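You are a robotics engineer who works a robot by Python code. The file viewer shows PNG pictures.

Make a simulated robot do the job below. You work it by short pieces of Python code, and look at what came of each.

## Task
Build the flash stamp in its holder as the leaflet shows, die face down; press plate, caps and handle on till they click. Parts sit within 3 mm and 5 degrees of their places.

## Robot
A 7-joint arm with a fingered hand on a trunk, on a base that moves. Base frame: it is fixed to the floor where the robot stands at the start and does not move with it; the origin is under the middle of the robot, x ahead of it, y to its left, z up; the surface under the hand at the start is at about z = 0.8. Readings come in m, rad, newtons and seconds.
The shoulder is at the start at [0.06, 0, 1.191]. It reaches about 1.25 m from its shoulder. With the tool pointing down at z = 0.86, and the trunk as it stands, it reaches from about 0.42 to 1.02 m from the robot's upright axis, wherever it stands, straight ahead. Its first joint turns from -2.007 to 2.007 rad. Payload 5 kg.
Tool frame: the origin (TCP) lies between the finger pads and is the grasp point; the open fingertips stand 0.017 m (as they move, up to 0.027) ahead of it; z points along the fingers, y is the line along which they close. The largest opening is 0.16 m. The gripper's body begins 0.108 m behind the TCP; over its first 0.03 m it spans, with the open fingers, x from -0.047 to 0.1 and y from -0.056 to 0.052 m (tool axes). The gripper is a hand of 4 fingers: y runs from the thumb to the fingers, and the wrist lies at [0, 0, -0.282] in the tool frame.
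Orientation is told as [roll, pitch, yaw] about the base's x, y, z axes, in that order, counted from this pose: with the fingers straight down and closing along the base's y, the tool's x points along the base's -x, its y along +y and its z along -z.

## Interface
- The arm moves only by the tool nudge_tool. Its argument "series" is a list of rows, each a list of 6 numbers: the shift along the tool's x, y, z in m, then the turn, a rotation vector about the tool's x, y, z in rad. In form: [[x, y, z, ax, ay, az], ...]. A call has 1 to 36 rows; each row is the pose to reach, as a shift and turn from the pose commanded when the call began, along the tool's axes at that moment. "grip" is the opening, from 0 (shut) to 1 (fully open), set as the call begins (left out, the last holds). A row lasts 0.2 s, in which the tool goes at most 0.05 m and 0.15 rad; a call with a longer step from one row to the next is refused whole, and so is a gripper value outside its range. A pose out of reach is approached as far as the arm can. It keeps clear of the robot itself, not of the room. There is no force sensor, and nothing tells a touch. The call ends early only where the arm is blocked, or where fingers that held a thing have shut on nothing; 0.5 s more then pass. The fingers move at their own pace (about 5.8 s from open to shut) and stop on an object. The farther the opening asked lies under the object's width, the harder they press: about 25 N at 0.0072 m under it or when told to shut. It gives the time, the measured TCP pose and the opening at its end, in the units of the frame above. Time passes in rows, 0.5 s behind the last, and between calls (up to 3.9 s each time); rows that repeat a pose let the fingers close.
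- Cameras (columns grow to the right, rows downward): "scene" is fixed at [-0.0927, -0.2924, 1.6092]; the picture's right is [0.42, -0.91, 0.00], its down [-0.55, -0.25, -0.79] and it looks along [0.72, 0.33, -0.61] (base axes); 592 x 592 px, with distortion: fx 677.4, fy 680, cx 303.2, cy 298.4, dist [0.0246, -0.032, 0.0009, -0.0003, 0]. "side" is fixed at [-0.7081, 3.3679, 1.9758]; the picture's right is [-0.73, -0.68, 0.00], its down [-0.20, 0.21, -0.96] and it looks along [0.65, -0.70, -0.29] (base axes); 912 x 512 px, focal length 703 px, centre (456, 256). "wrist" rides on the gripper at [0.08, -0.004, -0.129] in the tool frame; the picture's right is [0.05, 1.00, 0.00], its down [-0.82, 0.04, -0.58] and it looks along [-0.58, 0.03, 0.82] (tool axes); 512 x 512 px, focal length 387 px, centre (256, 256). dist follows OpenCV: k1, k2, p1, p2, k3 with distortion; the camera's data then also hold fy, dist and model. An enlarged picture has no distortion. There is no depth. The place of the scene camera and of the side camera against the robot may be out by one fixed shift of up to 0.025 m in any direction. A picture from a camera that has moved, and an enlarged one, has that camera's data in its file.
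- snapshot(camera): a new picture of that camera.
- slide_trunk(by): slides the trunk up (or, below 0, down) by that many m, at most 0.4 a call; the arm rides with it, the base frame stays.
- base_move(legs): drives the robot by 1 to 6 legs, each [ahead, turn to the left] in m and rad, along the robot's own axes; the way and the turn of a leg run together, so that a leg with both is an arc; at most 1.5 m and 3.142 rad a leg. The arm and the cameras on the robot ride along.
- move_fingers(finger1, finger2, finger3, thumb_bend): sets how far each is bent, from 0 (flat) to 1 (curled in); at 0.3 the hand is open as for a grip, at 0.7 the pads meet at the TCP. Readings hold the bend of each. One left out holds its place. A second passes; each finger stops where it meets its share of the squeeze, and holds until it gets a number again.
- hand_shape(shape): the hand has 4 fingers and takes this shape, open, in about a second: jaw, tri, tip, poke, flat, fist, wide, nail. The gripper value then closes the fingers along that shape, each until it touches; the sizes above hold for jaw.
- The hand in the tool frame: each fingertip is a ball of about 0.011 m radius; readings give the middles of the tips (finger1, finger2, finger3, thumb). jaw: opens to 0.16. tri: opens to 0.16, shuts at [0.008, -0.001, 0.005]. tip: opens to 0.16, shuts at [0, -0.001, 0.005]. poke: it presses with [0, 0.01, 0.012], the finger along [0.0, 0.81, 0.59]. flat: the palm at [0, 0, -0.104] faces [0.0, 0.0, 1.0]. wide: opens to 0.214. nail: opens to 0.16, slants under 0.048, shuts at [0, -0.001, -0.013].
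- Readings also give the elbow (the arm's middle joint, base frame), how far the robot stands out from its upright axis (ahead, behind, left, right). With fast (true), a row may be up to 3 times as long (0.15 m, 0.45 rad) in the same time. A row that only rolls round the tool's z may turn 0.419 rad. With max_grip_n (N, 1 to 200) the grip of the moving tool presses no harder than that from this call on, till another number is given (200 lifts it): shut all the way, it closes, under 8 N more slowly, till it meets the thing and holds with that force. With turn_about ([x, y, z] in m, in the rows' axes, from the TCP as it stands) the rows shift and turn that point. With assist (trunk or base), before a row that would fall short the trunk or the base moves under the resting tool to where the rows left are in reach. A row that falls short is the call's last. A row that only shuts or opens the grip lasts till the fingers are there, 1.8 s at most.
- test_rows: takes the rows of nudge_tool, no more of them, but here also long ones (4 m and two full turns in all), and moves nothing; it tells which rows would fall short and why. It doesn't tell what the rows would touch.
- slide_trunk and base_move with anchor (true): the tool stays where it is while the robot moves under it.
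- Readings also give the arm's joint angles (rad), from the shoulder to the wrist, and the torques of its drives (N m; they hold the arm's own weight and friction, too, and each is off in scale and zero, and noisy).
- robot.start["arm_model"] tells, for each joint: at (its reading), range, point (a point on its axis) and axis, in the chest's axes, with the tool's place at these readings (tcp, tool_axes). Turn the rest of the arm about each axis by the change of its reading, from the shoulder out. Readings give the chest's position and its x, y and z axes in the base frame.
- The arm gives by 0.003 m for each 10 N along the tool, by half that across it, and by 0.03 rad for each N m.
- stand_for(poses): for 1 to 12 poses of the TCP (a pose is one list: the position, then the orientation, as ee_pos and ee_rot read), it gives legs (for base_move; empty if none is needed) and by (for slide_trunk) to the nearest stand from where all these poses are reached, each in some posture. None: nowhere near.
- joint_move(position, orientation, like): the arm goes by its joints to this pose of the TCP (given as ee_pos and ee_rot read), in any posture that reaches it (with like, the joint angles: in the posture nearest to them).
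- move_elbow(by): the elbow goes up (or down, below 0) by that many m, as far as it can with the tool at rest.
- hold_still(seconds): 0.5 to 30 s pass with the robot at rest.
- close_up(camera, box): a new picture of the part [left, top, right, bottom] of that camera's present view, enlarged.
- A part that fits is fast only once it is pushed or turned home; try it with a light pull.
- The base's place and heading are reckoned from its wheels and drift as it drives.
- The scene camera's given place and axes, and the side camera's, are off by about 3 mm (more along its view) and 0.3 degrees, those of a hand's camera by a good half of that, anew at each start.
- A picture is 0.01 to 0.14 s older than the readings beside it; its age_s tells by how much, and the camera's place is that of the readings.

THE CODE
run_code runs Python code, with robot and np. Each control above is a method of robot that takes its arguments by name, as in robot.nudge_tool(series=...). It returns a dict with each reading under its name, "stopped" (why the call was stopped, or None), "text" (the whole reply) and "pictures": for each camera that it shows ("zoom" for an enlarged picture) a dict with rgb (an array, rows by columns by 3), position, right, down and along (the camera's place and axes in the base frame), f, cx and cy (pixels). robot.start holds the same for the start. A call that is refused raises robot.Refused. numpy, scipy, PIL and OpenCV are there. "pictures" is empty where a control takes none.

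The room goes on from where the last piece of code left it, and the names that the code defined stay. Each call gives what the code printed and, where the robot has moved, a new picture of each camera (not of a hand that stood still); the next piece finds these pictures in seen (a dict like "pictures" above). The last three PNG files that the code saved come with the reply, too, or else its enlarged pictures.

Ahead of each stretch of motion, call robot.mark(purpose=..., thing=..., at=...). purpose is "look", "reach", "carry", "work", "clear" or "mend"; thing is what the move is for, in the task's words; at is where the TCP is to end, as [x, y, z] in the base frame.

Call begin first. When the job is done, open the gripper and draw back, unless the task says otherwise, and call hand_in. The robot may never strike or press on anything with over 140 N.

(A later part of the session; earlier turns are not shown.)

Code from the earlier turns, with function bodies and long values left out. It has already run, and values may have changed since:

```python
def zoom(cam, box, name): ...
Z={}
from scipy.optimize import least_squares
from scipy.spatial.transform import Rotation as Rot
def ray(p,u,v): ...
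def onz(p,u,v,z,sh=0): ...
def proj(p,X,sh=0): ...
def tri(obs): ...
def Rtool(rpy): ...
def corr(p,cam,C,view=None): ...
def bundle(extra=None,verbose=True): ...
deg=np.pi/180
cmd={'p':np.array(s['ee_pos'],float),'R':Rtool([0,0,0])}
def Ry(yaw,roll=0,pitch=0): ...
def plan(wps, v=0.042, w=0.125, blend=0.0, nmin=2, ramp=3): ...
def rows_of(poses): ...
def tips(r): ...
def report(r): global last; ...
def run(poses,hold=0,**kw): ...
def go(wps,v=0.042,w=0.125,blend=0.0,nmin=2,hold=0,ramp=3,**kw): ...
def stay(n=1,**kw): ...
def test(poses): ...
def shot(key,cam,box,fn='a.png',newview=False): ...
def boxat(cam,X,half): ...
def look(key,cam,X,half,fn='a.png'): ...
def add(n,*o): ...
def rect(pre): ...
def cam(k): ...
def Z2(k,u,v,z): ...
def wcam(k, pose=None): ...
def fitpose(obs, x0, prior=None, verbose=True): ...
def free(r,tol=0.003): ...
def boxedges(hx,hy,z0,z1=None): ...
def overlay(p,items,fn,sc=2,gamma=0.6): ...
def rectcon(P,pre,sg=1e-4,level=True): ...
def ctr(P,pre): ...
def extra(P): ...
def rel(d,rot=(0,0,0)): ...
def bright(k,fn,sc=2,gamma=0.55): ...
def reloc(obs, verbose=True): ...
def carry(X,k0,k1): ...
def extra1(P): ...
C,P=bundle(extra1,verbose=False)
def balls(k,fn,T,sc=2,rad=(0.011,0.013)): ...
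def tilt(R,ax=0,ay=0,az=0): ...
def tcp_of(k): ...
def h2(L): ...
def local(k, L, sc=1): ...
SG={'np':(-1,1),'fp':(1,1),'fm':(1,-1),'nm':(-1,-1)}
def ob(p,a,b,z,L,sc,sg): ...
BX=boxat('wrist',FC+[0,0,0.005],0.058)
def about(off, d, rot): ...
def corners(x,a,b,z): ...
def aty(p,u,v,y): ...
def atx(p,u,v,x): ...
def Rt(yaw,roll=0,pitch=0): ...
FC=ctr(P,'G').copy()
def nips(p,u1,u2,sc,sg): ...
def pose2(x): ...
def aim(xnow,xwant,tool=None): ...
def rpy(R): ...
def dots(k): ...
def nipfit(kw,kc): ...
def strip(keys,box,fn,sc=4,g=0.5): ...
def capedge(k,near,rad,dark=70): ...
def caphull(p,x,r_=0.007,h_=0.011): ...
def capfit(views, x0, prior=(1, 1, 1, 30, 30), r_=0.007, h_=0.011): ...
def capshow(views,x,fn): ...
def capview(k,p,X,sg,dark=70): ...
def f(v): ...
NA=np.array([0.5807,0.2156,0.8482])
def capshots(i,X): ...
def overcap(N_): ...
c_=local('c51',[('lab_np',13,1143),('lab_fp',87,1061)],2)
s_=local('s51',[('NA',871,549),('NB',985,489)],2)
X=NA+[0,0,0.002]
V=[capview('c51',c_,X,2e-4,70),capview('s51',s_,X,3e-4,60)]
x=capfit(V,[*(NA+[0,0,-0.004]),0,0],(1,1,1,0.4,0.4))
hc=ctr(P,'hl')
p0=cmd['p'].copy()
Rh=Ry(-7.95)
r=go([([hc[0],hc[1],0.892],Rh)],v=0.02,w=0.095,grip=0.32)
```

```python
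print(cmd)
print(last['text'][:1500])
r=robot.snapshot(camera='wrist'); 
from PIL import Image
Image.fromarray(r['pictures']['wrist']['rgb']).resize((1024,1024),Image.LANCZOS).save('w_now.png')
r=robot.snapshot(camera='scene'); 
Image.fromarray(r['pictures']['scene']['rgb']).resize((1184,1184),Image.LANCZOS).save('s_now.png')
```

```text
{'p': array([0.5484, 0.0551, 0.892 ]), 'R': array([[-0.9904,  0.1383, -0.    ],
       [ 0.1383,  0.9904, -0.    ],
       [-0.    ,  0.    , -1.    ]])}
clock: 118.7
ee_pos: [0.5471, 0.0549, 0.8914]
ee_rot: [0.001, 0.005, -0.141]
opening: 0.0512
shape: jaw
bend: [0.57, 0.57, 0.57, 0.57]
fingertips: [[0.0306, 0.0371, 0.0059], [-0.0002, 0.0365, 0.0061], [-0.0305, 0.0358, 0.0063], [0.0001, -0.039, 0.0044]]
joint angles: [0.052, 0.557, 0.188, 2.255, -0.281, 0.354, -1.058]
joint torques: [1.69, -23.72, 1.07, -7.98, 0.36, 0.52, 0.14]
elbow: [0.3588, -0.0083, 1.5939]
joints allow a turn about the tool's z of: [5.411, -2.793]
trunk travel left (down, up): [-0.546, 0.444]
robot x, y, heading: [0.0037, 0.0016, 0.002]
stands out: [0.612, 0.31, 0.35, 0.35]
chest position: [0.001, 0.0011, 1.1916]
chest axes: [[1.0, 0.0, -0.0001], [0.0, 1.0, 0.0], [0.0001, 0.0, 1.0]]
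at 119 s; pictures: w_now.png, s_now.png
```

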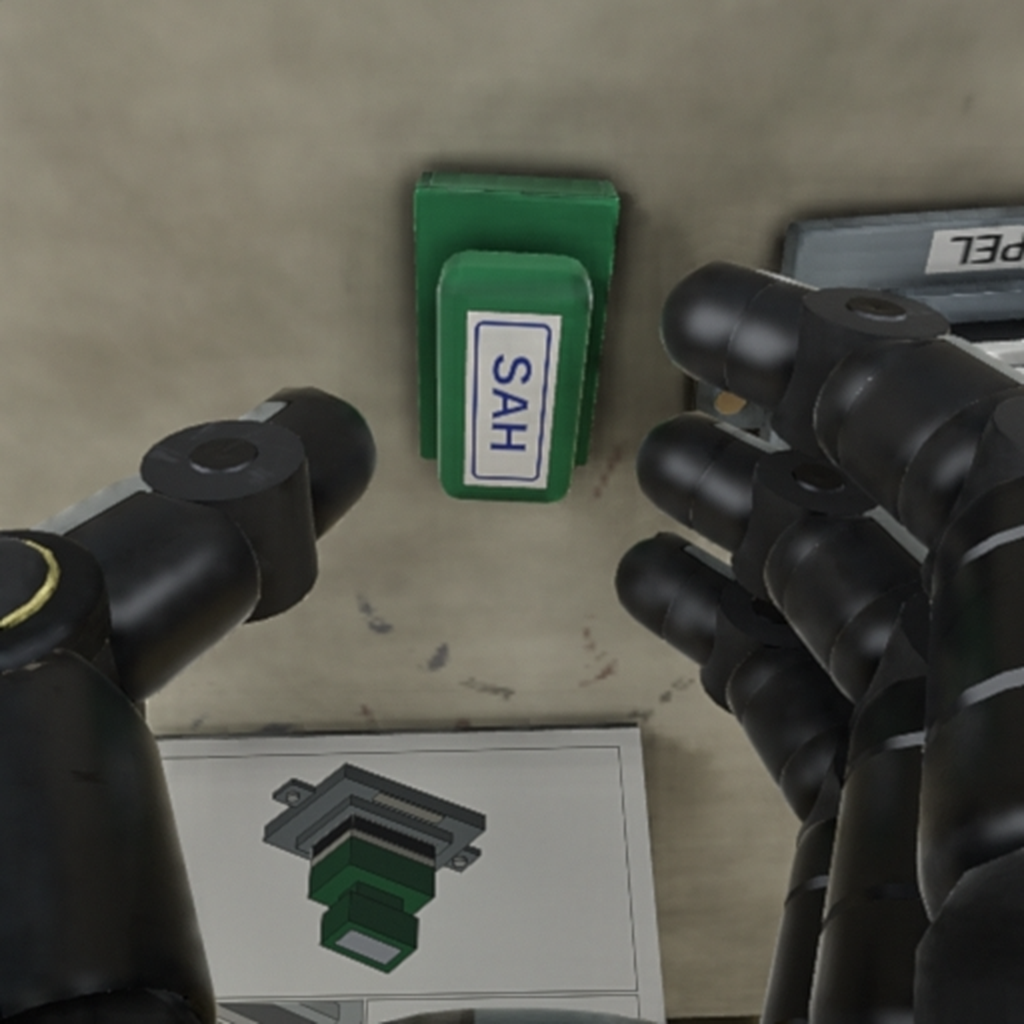

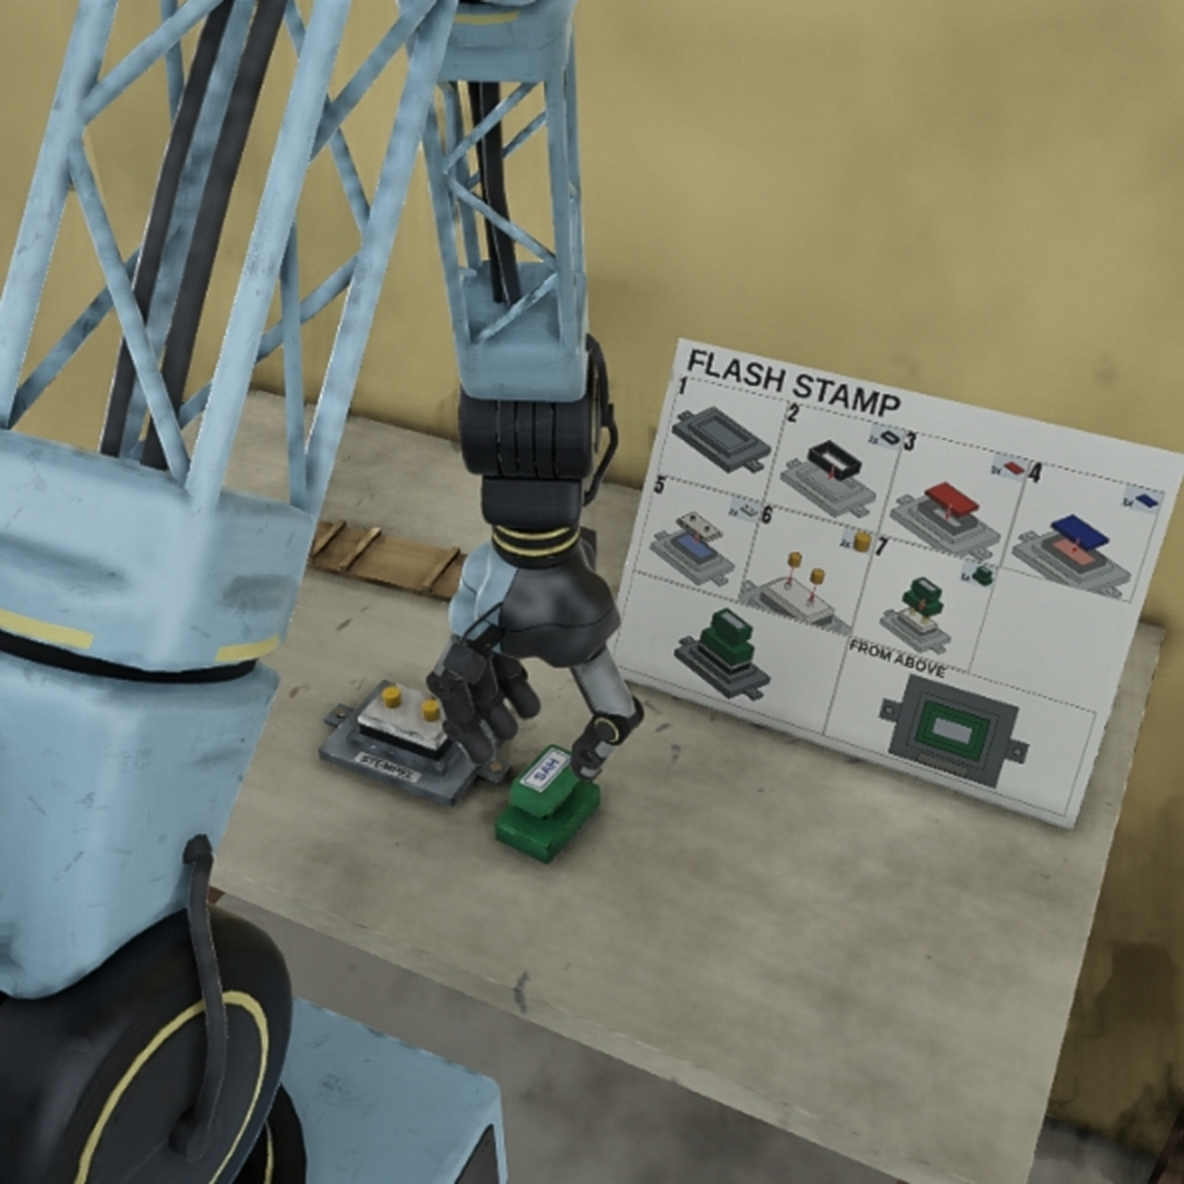

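```python
reloc(h2([('w54','hl_nm',417,381),('w54','hl_np',618,392),('w54','hl_fp',585,761),('w54','hl_fm',409,753),('w54','boltR',981,577)]))
tp,tR=tcp_of('w54');print(tp,rpy(tR),cmd['p'],rpy(cmd['R']),hc)
print(BX)
```

```text
reloc [ 0.001   0.0007  0.0006 -0.0002  0.0002  0.0012] [-0.1  0.3  0.4 -0.1 -0.2  0.3  0.1  0.5 -0.1 -1.1]
[0.5462 0.0556 0.8919] [ 0.0008  0.2486 -8.0687] [0.5484 0.0551 0.892 ] [ 0.    0.   -7.95] [0.5484 0.0551 0.8589]
[96, 89, 408, 401]
at 119 s; pictures: none, as the robot has not moved
```

```python
g=np.array([0.5501,0.0553,0.8545])
robot.mark(purpose='reach',thing='handle',at=g.tolist())
r=go([(g,None)],v=0.016,ramp=2)
if free(r):
    r=stay(1,grip=0,max_grip_n=30)
    shot('w55','wrist',[0,0,512,512],'a.png');bright('w55','a.png',2,0.8)
    look('s55','scene',np.array([0.5484,0.0551,0.84]),0.07,'b.png');bright('s55','b.png',2,0.7)
```

```text
t 119.9 stopped None pos [0.5498, 0.0558, 0.8543] err mm [-0.3  0.5 -0.2] rot [ 0.06  0.4  -8.25] open 0.0512
  tips [[0.0306, 0.0371, 0.0059], [-0.0002, 0.0365, 0.0061], [-0.0305, 0.0358, 0.0063], [0.0001, -0.039, 0.0044]] tau [0.94, -25.97, 0.16, -6.58, 0.27, 0.5, 0.2]
t 121.5 stopped None pos [0.5496, 0.0559, 0.8543] err mm [-0.5  0.6 -0.2] rot [ 0.    0.29 -8.14] open 0.0296
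  tips [[0.0301, 0.0244, 0.0063], [0.0001, 0.0235, 0.0056], [-0.03, 0.0249, 0.006], [-0.0001, -0.0265, 0.004]] tau [1.93, -24.8, 0.91, -6.28, 0.33, 0.43, 0.11]
at 122 s; pictures: scene, wrist, side, a.png, b.png
```

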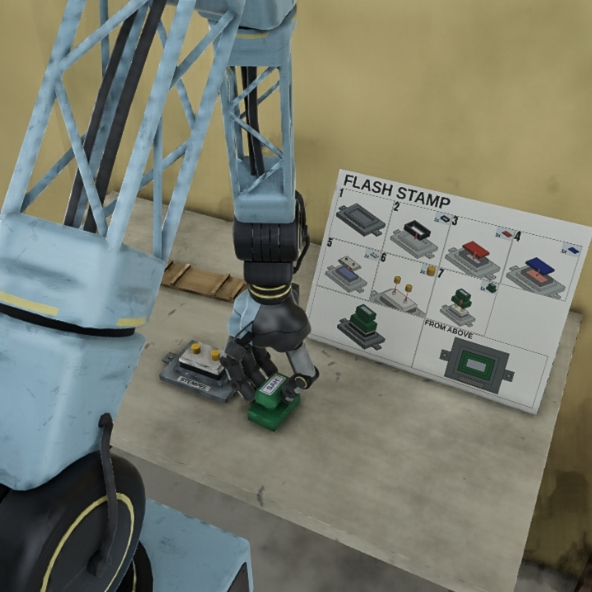

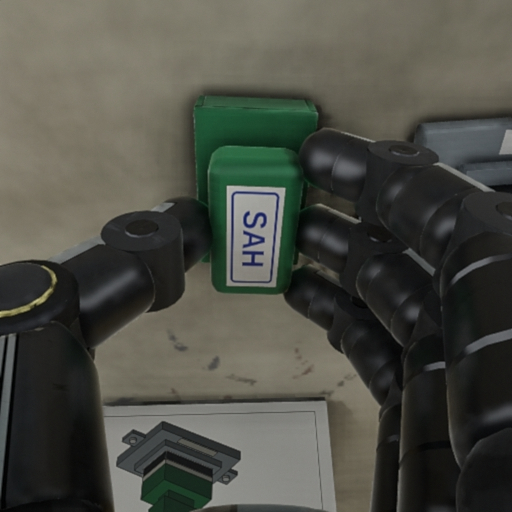

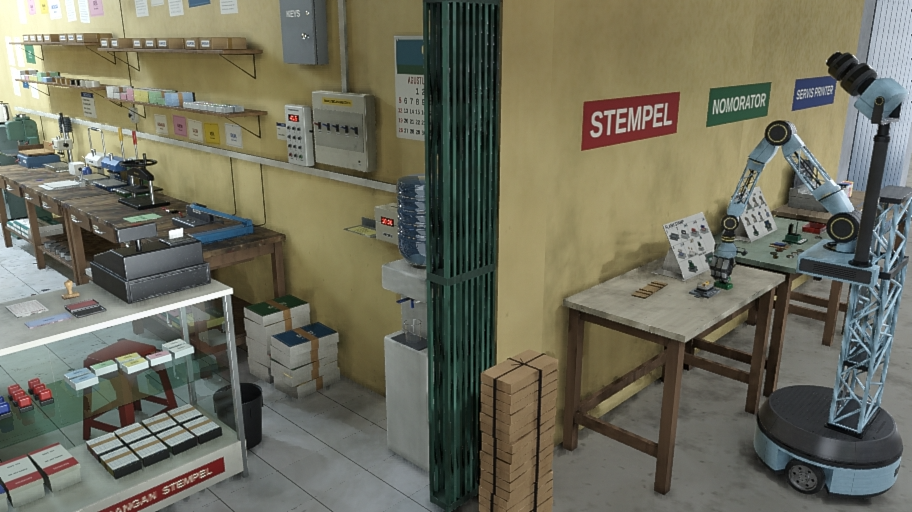

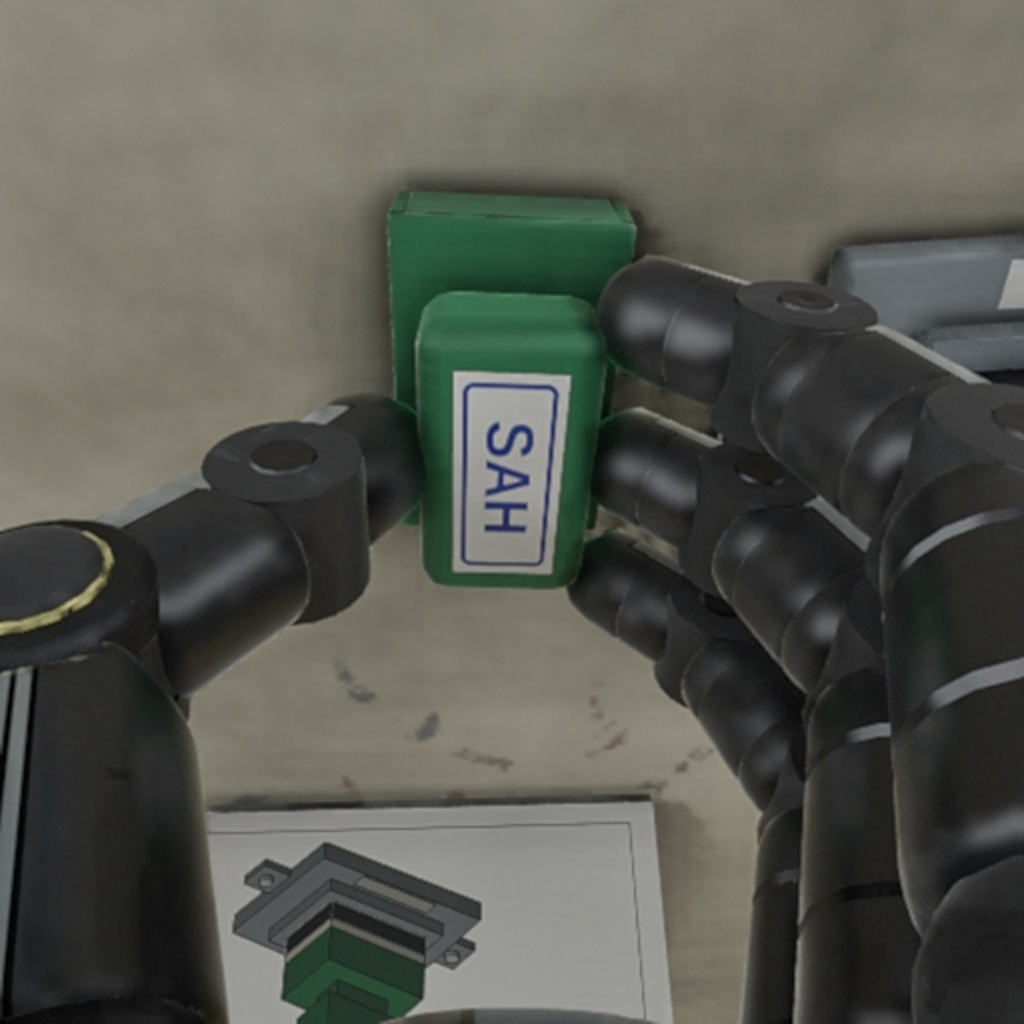

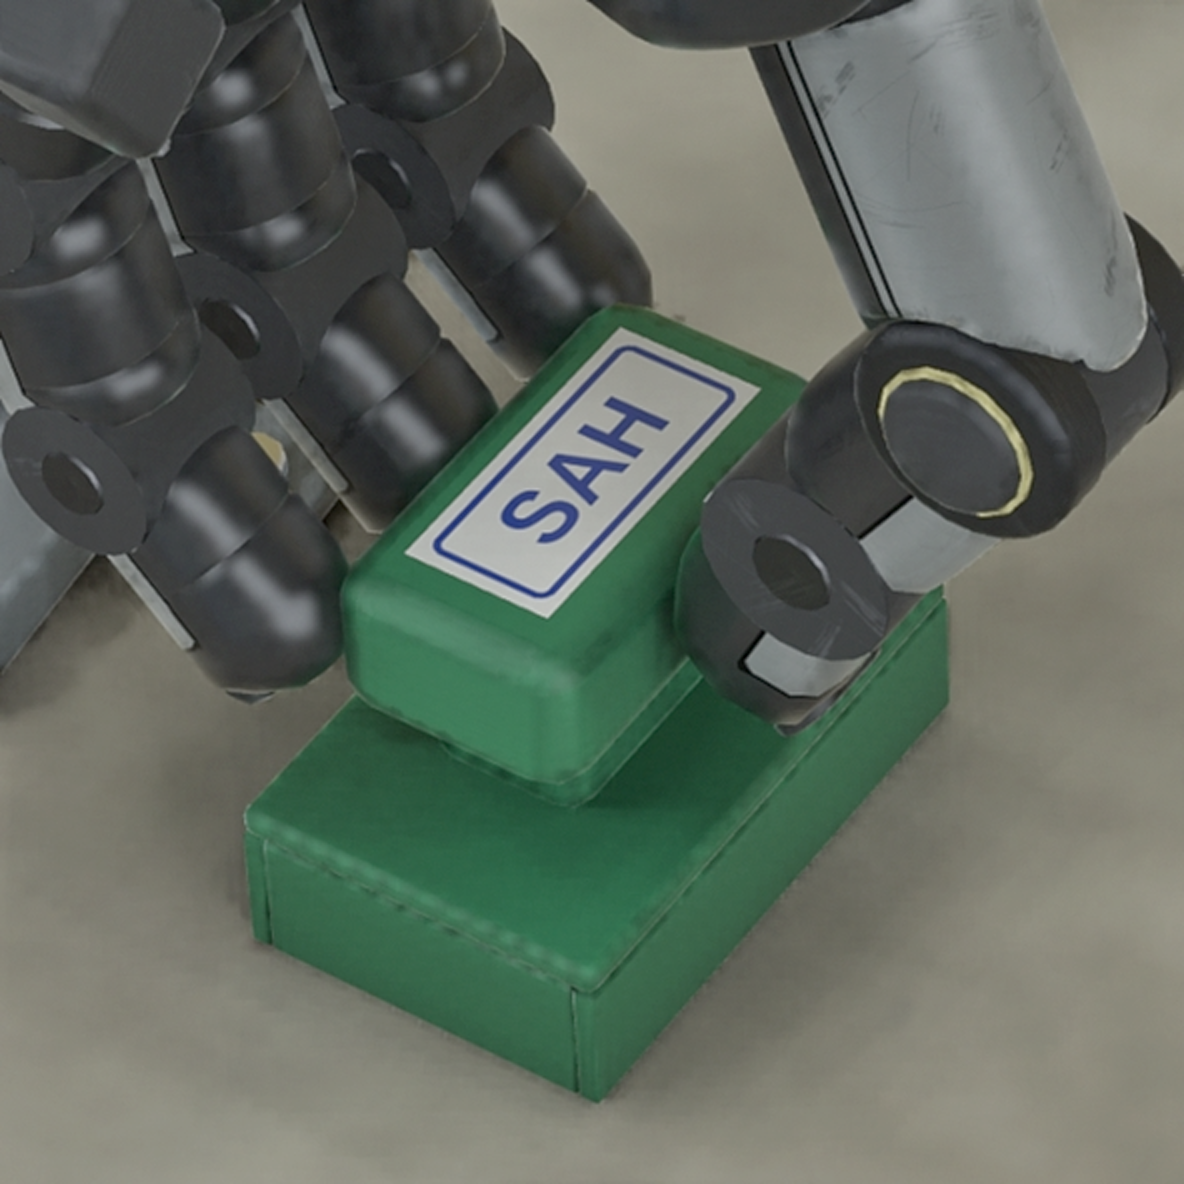

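```python
print(SG)
pw=wcam('w55')
xh=fitpose(ob(pw,0.022,0.010,0.0584,[('nm',454,371),('np',571,375),('fp',552,574),('fm',454,572)],2,1.5e-4),[0.5484,0.0551,0.8005,0,0,-8],[1,1,0.0005,0.5,0.5,100])
ps=cam('s55')
xs=fitpose(ob(ps,0.022,0.010,0.0584,[('nm',548,618),('np',404,552),('fp',621,327),('fm',761,388)],2,1.5e-4),[0.5484,0.0551,0.8005,0,0,-8],[1,1,0.0002,0.5,0.5,100])
print(onz(ps,598/2,1103/2,0.8005),onz(ps,255/2,938/2,0.8005),onz(ps,949/2,703/2,0.8005))
tp,tR=aim(xh,[0.5805,0.1966,0.8455,0,0,-91.5]);print(tp,rpy(tR))
tp2,tR2=aim(xs,[0.5805,0.1966,0.8455,0,0,-91.5]);print(tp2,rpy(tR2))
```

```text
{'np': (-1, 1), 'fp': (1, 1), 'fm': (1, -1), 'nm': (-1, -1)}
pose [ 0.549   0.0545  0.8008 -0.2674 -0.4056 -7.2957] sd [0.0005 0.0004 0.0004 0.431  0.347  0.1859] res [-0.1  0.1 -0.3  0.5  0.3  0.3 -0.  -0.9]
pose [ 0.5491  0.0555  0.8005 -0.4319 -0.1521 -7.8942] sd [0.0003 0.0004 0.0002 0.3904 0.259  0.2174] res [-0.2  0.2  0.7 -0.4 -0.5 -0.7  0.   0.9]
[0.5088 0.0358 0.8005] [0.5147 0.0842 0.8005] [0.5836 0.0254 0.8005]
[0.5812 0.1953 0.8992] [  0.2628   0.4087 -92.1525]
[0.58   0.1954 0.8995] [  0.4318   0.1525 -91.5547]
at 122 s; pictures: none, as the robot has not moved
```

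```python
Rt=Ry(-91.8)
tg=np.array([0.5806,0.1954,0.9105])
robot.mark(purpose='carry',thing='handle',at=[0.5806,0.1954,0.8925])
p0=cmd['p'].copy()
poses=plan([(p0+[0,0,0.05],None),(np.array([0.558,0.09,0.932]),Ry(-35)),(np.array([tg[0],tg[1],0.934]),Rt),(tg,Rt)],v=0.03,w=0.125,blend=0.01)
rows=rows_of(poses);print(len(rows))
for p,R in poses: print(np.round(p,4),np.round(rpy(R)[2],1))
t=robot.test_rows(series=rows);print(t['text'])
```

```text
17
[0.5501 0.0553 0.8619] -8.0
[0.5501 0.0553 0.8821] -8.0
[0.5506 0.0575 0.9043] -9.6
[0.5525 0.0656 0.9127] -16.0
[0.5544 0.0744 0.9196] -22.8
[0.5564 0.0832 0.9266] -29.7
[0.5586 0.093  0.9317] -36.5
[0.5613 0.1054 0.9323] -43.3
[0.564  0.1181 0.9325] -50.1
[0.5667 0.1307 0.9328] -56.9
[0.5694 0.1434 0.933 ] -63.8
[0.5722 0.156  0.9333] -70.6
[0.5749 0.1687 0.9335] -77.4
[0.5776 0.1814 0.9337] -84.2
[0.58   0.1926 0.9317] -90.3
[0.5806 0.1953 0.9177] -91.7
[0.5806 0.1954 0.9105] -91.8
every row is in reach
fingertips at the last pose, as now bent (base frame): [[0.605, 0.224, 0.904], [0.604, 0.194, 0.904], [0.604, 0.164, 0.904], [0.553, 0.196, 0.906]]
at 122 s; pictures: scene, wrist, side
```

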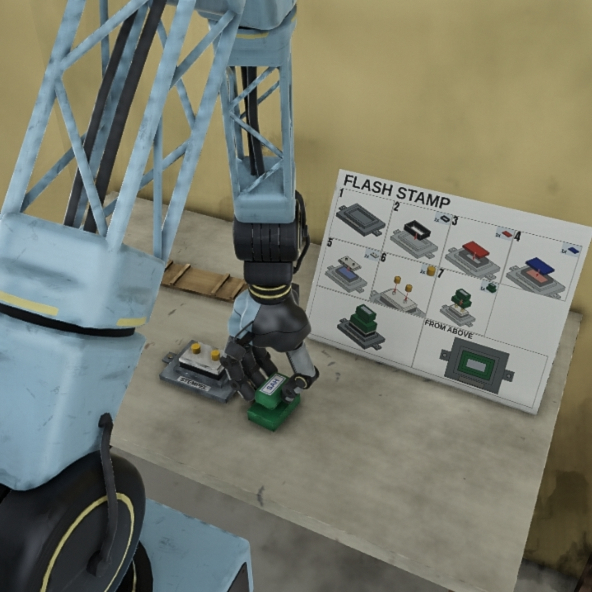

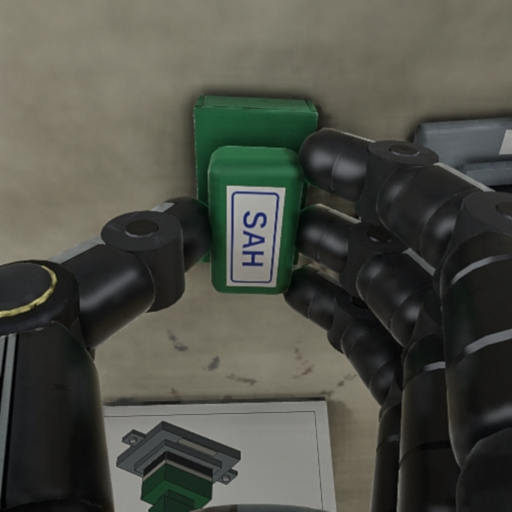

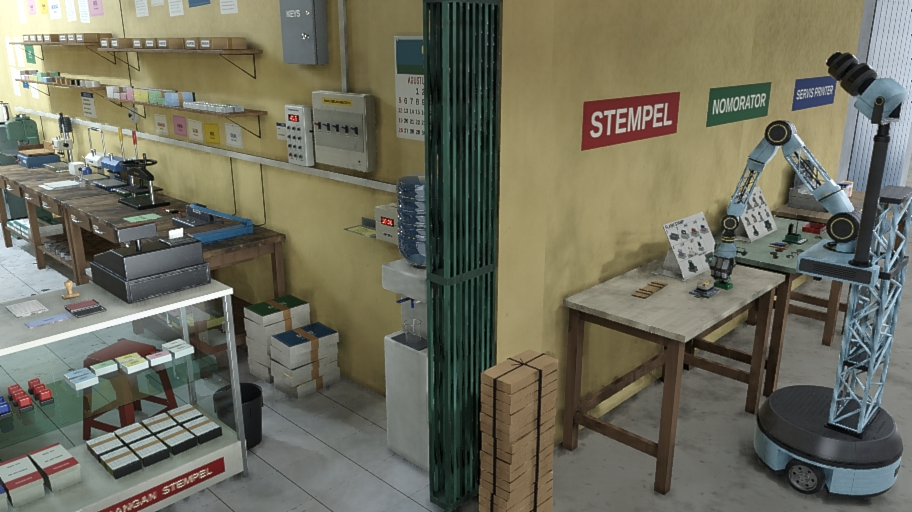

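```python
lc=onz(pw,650/2,800/2,0.8005);print('leaflet corner',lc)
assert lc[0]>0.69
r=run(poses)
shot('w56','wrist',[0,0,512,512],'a.png');bright('w56','a.png',2,0.7)
look('s56','scene',FC+[0,0,0.03],0.07,'b.png');bright('s56','b.png',2,0.7)
```

```text
leaflet corner [0.7375 0.0933 0.8005]
t 125.5 stopped None pos [0.5786, 0.195, 0.9097] err mm [-2.  -0.4 -0.8] rot [  0.     0.   -91.44] open 0.0293
  tips [[0.0301, 0.0244, 0.0063], [0.0001, 0.0235, 0.0056], [-0.03, 0.0244, 0.0056], [-0.0001, -0.0265, 0.004]] tau [2.49, -27.19, -2.29, -9.79, 0.31, 0.46, 0.14]
at 126 s; pictures: scene, wrist, side, a.png, b.png
```

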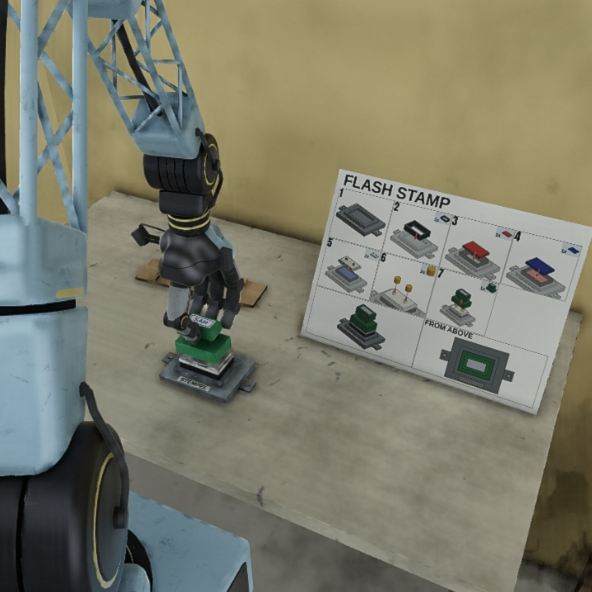

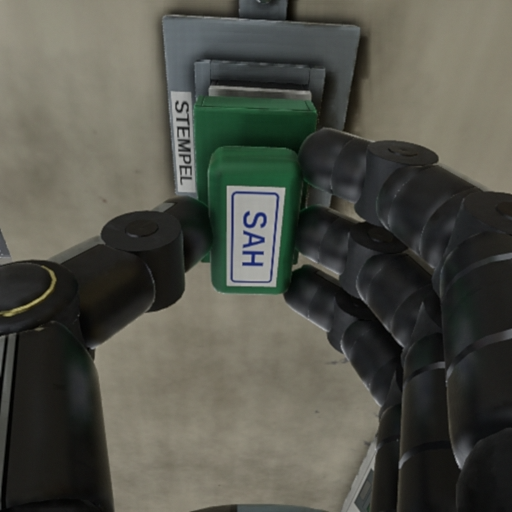

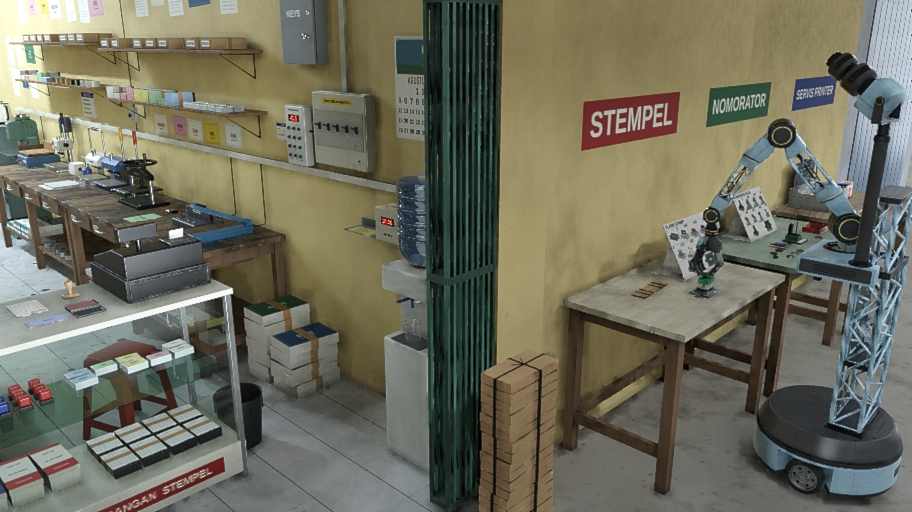

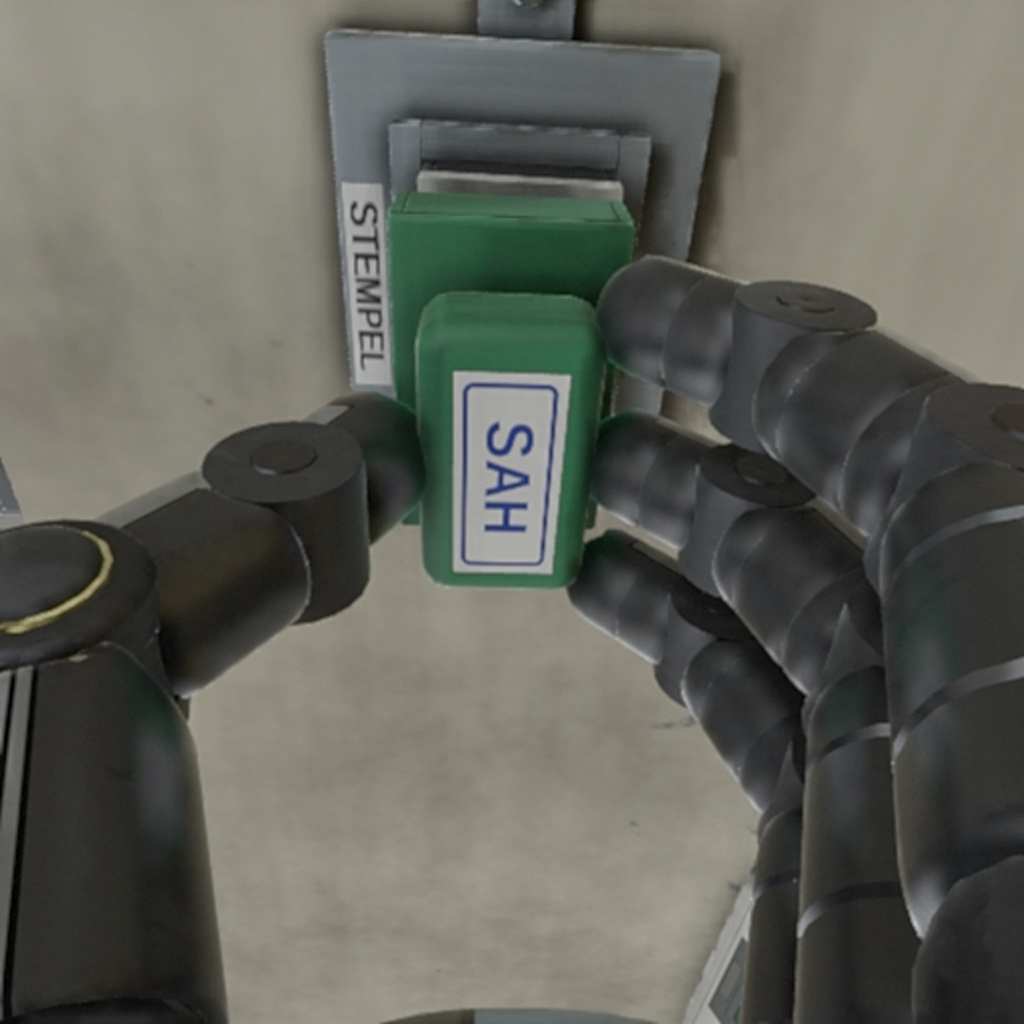

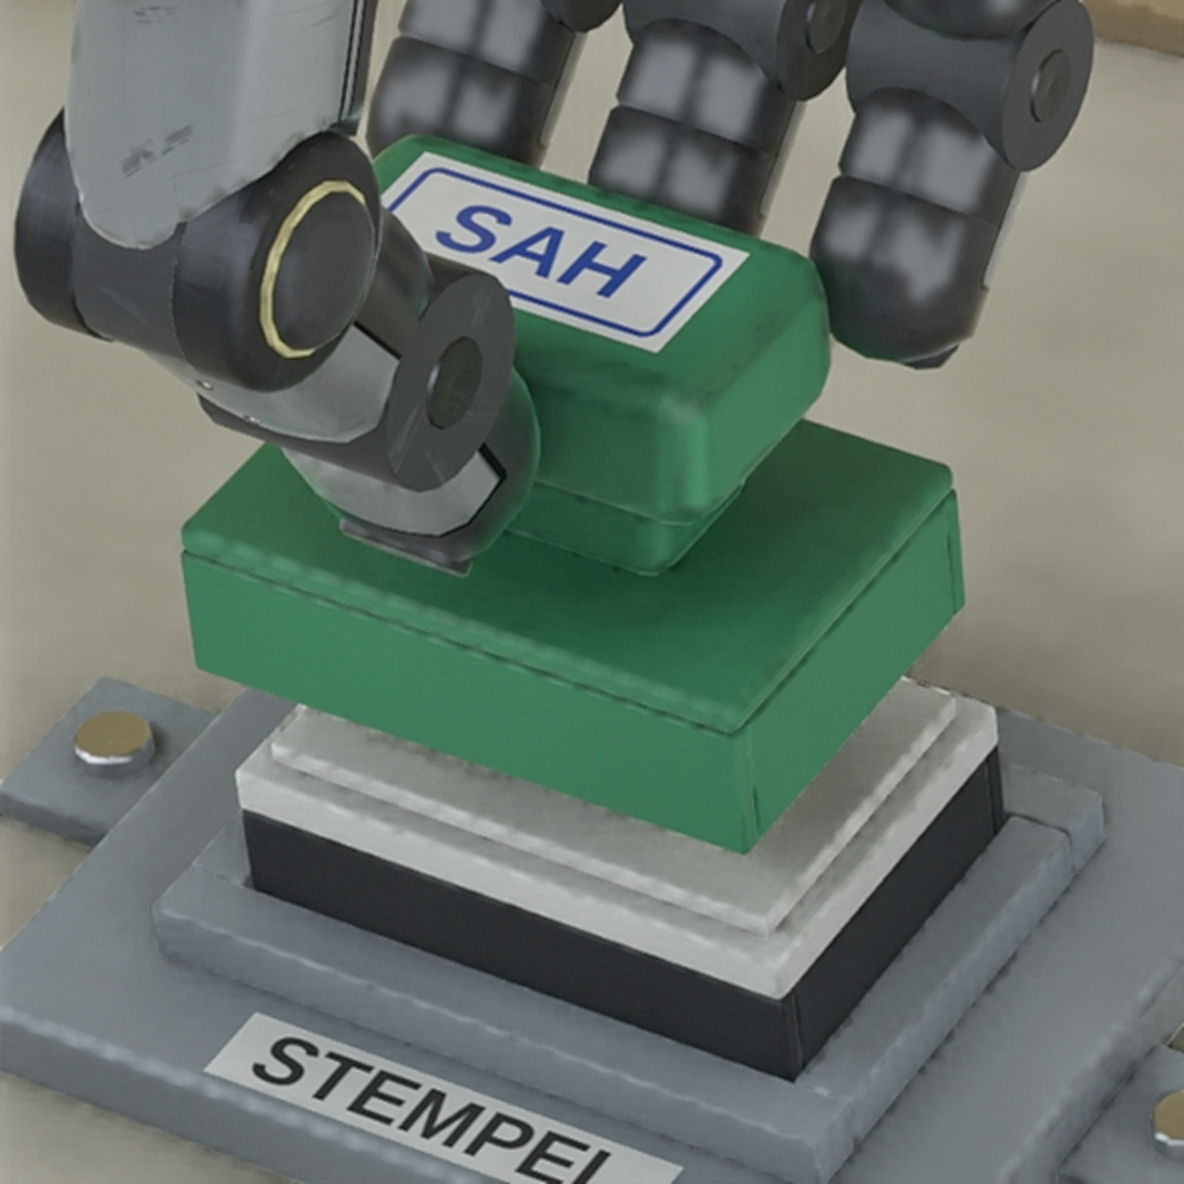

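```python
shot('z56','wrist',[160,40,336,216],'a.png');bright('z56','a.png',2,0.6)
print(Z['z56']['rgb'].shape)
```

```text
(512, 512, 3)
at 126 s; pictures: a.png
```

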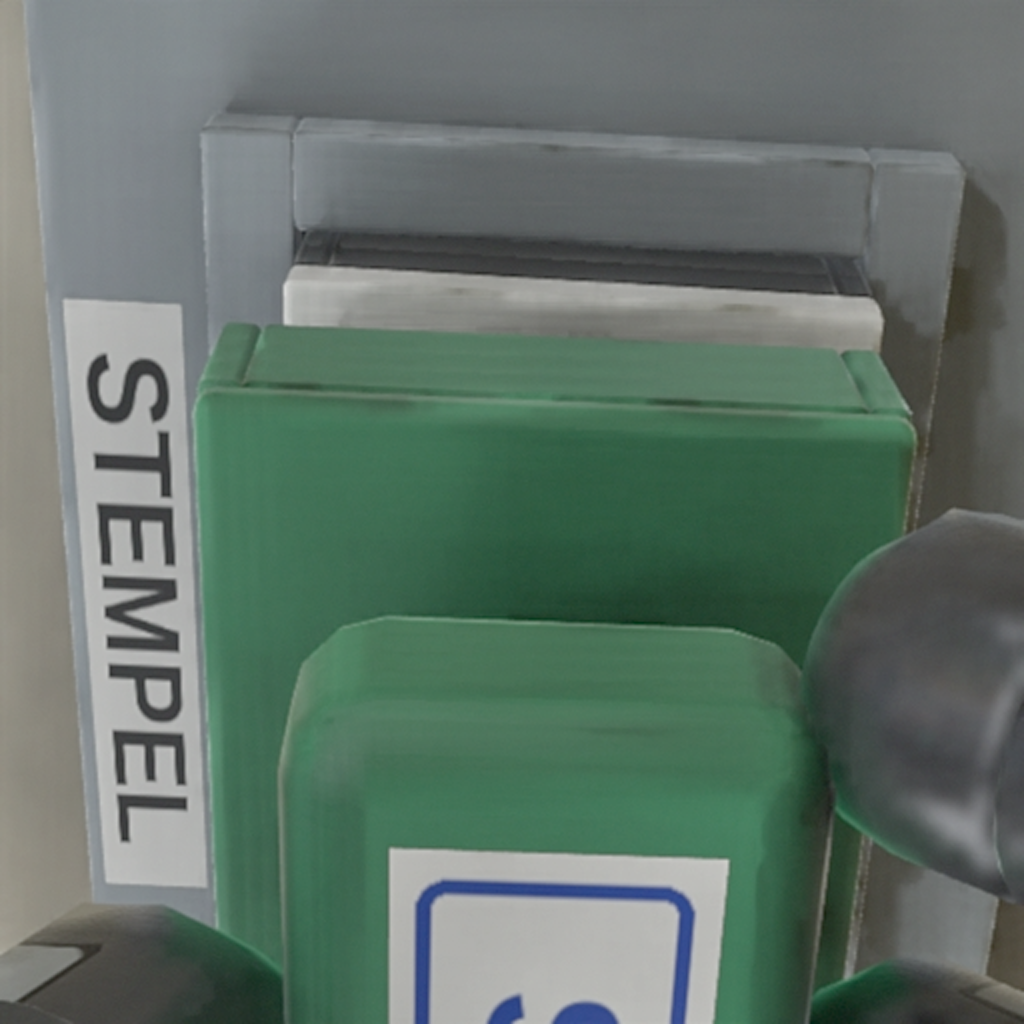

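```python
reloc(h2([('z56','lab_np',64,298),('z56','lab_fp',181,304),('z56','lab_fm',206,887),('z56','lab_nm',106,883)]))
ps=local('s56',[('lab_np',205,1071),('lab_fp',256,1012),('lab_fm',684,1167)],2)
pz=cam('z56');pw=cam('w56')
A,B=0.0248,0.0379
xp=fitpose(ob(ps,A,B,0,[('np',240,808),('nm',782,999),('fm',998,743)],2,2e-4)+ob(pz,A,B,0,[('np',292,265),('fp',875,297)],2,1e-4),[0.5805,0.1966,0.8318,0,0,-1.5],[1,1,1,0.1,0.1,100])
xh=fitpose(ob(ps,A,B,0,[('np',197,667),('nm',748,854),('fm',964,605)],2,2e-4)+ob(pz,A,B,0,[('np',224,322),('fp',876,352)],2,1e-4)
 +ob(ps,0.010,0.022,0.0584,[('fp',426,151),('fm',750,253),('nm',657,352)],2,2e-4)+ob(pz,0.010,0.022,0.0584,[('np',389,848),('fp',729,859)],2,1e-4)+ob(pw,0.010,0.022,0.0584,[('fm',552,574),('nm',454,572)],2,1.5e-4),[0.5805,0.1966,0.856,0,0,-1.5])
print((xh-xp)*[1000,1000,1000,1,1,1]); tp,tR=tcp_of('w56');print(tp,rpy(tR))
tp,tR=aim(xh,[xp[0],xp[1],xp[2]+0.0125,0,0,xp[5]]);print(tp,rpy(tR),cmd['p'])
```

```text
reloc [ 0.0001  0.0006 -0.0014  0.0012 -0.0003  0.0005] [-0.4  0.2 -0.1  0.3  0.6 -0.2 -0.  -0.5]
s56 px off [[0.5, 0.3], [-0.0, -0.1], [-0.2, -0.5]]
pose [ 0.5802  0.1963  0.8323 -0.0246  0.0084 -1.366 ] sd [0.0001 0.0001 0.0002 0.0937 0.096  0.1056] res [-0.  -1.1  0.4  1.   1.  -0.6  0.1 -0.5 -0.6 -0.1]
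pose [ 0.5776  0.1973  0.8563 -0.5149  1.3117 -1.1793] sd [0.0001 0.0001 0.0001 0.0829 0.0852 0.0876] res [ 0.6 -0.1  0.5  0.8  3.1 -0.4  0.2 -1.1 -1.3 -1.2  1.9 -1.9  1.9 -1.7
  1.7 -2.1  0.2 -0.5 -0.4  0.  -1.9 -0.7 -2.  -1. ]
[-2.632   0.9751 24.0298 -0.4903  1.3033  0.1867]
[0.5797 0.1965 0.9103] [ -0.0255  -0.073  -91.4621]
[0.582 0.194 0.899] [  1.3061   0.5291 -91.9866] [0.5806 0.1954 0.9105]
at 126 s; pictures: none, as the robot has not moved
```

```python
ps55=cam('s55')
def hobs(m):
    a,b,h,la,lb=m
    o2=ob(ps,a,b,0,[('np',197,667),('nm',748,854),('fm',964,605)],2,2e-4)+ob(pz,a,b,0,[('np',224,322),('fp',876,352)],2,1e-4)+ob(ps,la,lb,h,[('fp',426,151),('fm',750,253),('nm',657,352)],2,2e-4)+ob(pz,la,lb,h,[('np',389,848),('fp',729,859)],2,1e-4)+ob(pw,la,lb,h,[('fm',552,574),('nm',454,572)],2,1.5e-4)
    o1=ob(ps55,lb,la,h,[('nm',548,618),('np',404,552),('fp',621,327),('fm',761,388)],2,1.5e-4)+ob(ps55,b,a,0,[('nm',598,1103),('np',255,938),('fm',949,703)],2,2e-4)
    return o1,o2
def resid(x,obs):
    R=Rot.from_euler('xyz',x[3:],degrees=True).as_matrix();r=[]
    for p,m,uv,sg in obs:
        X=x[:3]+R@np.array(m);d=(X-p['position'])@p['along'];r.append((proj(p,X)-uv)*d/p['f']/sg)
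    return np.concatenate(r)
def f(v):
    o1,o2=hobs(v[:5]);x1=np.array([v[5],v[6],0.8005,0,0,v[7]]);x2=v[8:14]
    return np.r_[resid(x1,o1),resid(x2,o2),x2[3:5]/0.4]
res=least_squares(f,[A,B,0.0584,0.01,0.022,0.549,0.055,-8,*xh],x_scale=[1e-3]*7+[1]+[1e-3]*3+[1]*3)
print(res.x,np.round(res.fun,1));print(np.sqrt(np.diag(np.linalg.inv(res.jac.T@res.jac))))
HM=res.x[:5];xh=res.x[8:14];print((xh-xp)*[1000,1000,1000,1,1,1])
```

```text
[ 0.0248  0.0376  0.0585  0.01    0.0221  0.549   0.0557 -7.4026  0.5777
  0.1975  0.8562 -0.2523  1.18   -1.0481] [ 2.6  0.7  3.1  0.3  0.4 -1.   1.2  0.5 -1.   1.  -3.8 -2.1 -4.9  0.7
  1.1  0.2 -1.   0.9  1.2 -1.1  0.4 -0.  -0.3 -0.9  1.4 -2.1  2.3 -1.2
  2.4 -1.6  0.  -0.6 -1.1 -0.2 -1.9 -0.9 -1.4 -1.2 -0.6  3. ]
[0.0001 0.0001 0.0001 0.     0.0001 0.0001 0.0001 0.1321 0.0001 0.0001
 0.0001 0.1011 0.0862 0.0913]
[-2.4956  1.2191 23.8849 -0.2277  1.1716  0.3179]
at 126 s; pictures: none, as the robot has not moved
```

```python
def f(v):
    o1,o2=hobs(v[:5]);x1=v[5:11];x2=v[11:17]
    return np.r_[resid(x1,o1),resid(x2,o2),(x1[2]-0.8008)/0.0003]
res=least_squares(f,[A,B,0.0584,0.01,0.022,0.549,0.055,0.8005,0,0,-8,*xh],x_scale=[1e-3]*8+[1]*3+[1e-3]*3+[1]*3)
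print(res.x,np.round(res.fun,1));print(np.sqrt(np.diag(np.linalg.inv(res.jac.T@res.jac))))
HM=res.x[:5];xh=res.x[11:17];print((xh-xp)*[1000,1000,1000,1,1,1])
tp,tR=aim(xh,[xp[0],xp[1],xp[2]+0.0120,0,0,xp[5]]);print(tp,rpy(tR),cmd['p'])
print(Rot.from_matrix(tR@cmd['R'].T).as_rotvec()/deg)
```

```text
[ 0.0248  0.0376  0.0583  0.01    0.022   0.5489  0.0547  0.8008 -1.1573
 -0.252  -7.9635  0.5776  0.1975  0.8564 -0.2979  1.2644 -1.09  ] [-0.5 -0.3  0.5  0.3 -0.3 -0.4  0.1  0.1  0.5  0.6 -0.3 -0.5  0.1  0.2
  1.  -0.5 -1.   0.3  1.3 -1.1  0.2  0.1 -1.  -0.6  1.8 -1.9  2.2 -1.1
  2.1 -1.5  0.1 -0.5 -0.6 -0.1 -1.7 -1.4 -1.6 -1.6 -0.1]
[0.0001 0.0001 0.0002 0.     0.0001 0.0003 0.0002 0.0003 0.1812 0.193
 0.1607 0.0001 0.0001 0.0001 0.1052 0.0896 0.0928]
[-2.5601  1.1817 24.0389 -0.2733  1.2559  0.276 ]
[0.5819 0.194  0.8985] [  1.2606   0.3135 -92.0758] [0.5806 0.1954 0.9105]
[ 0.2707 -1.2704 -0.2792]
at 126 s; pictures: none, as the robot has not moved
```

```python
tp[0]-=0.0003
r=go([(tp,tR)],v=0.006,ramp=1)
shot('w57','wrist',[0,0,512,512],'c.png')
shot('z57','wrist',[160,40,336,216],'a.png');bright('z57','a.png',2,0.6)
look('s57','scene',FC+[0,0,0.03],0.07,'b.png');bright('s57','b.png',2,0.7)
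```

```text
t 126.6 stopped None pos [0.5797, 0.1934, 0.8983] err mm [-1.9 -0.6 -0.2] rot [  1.2    0.52 -91.96] open 0.0293
  tips [[0.0301, 0.0244, 0.0063], [0.0001, 0.0235, 0.0056], [-0.03, 0.0244, 0.0056], [-0.0001, -0.0265, 0.004]] tau [0.99, -27.5, -2.68, -9.33, 0.36, 0.39, 0.18]
at 127 s; pictures: scene, wrist, side, c.png, a.png, b.png
```

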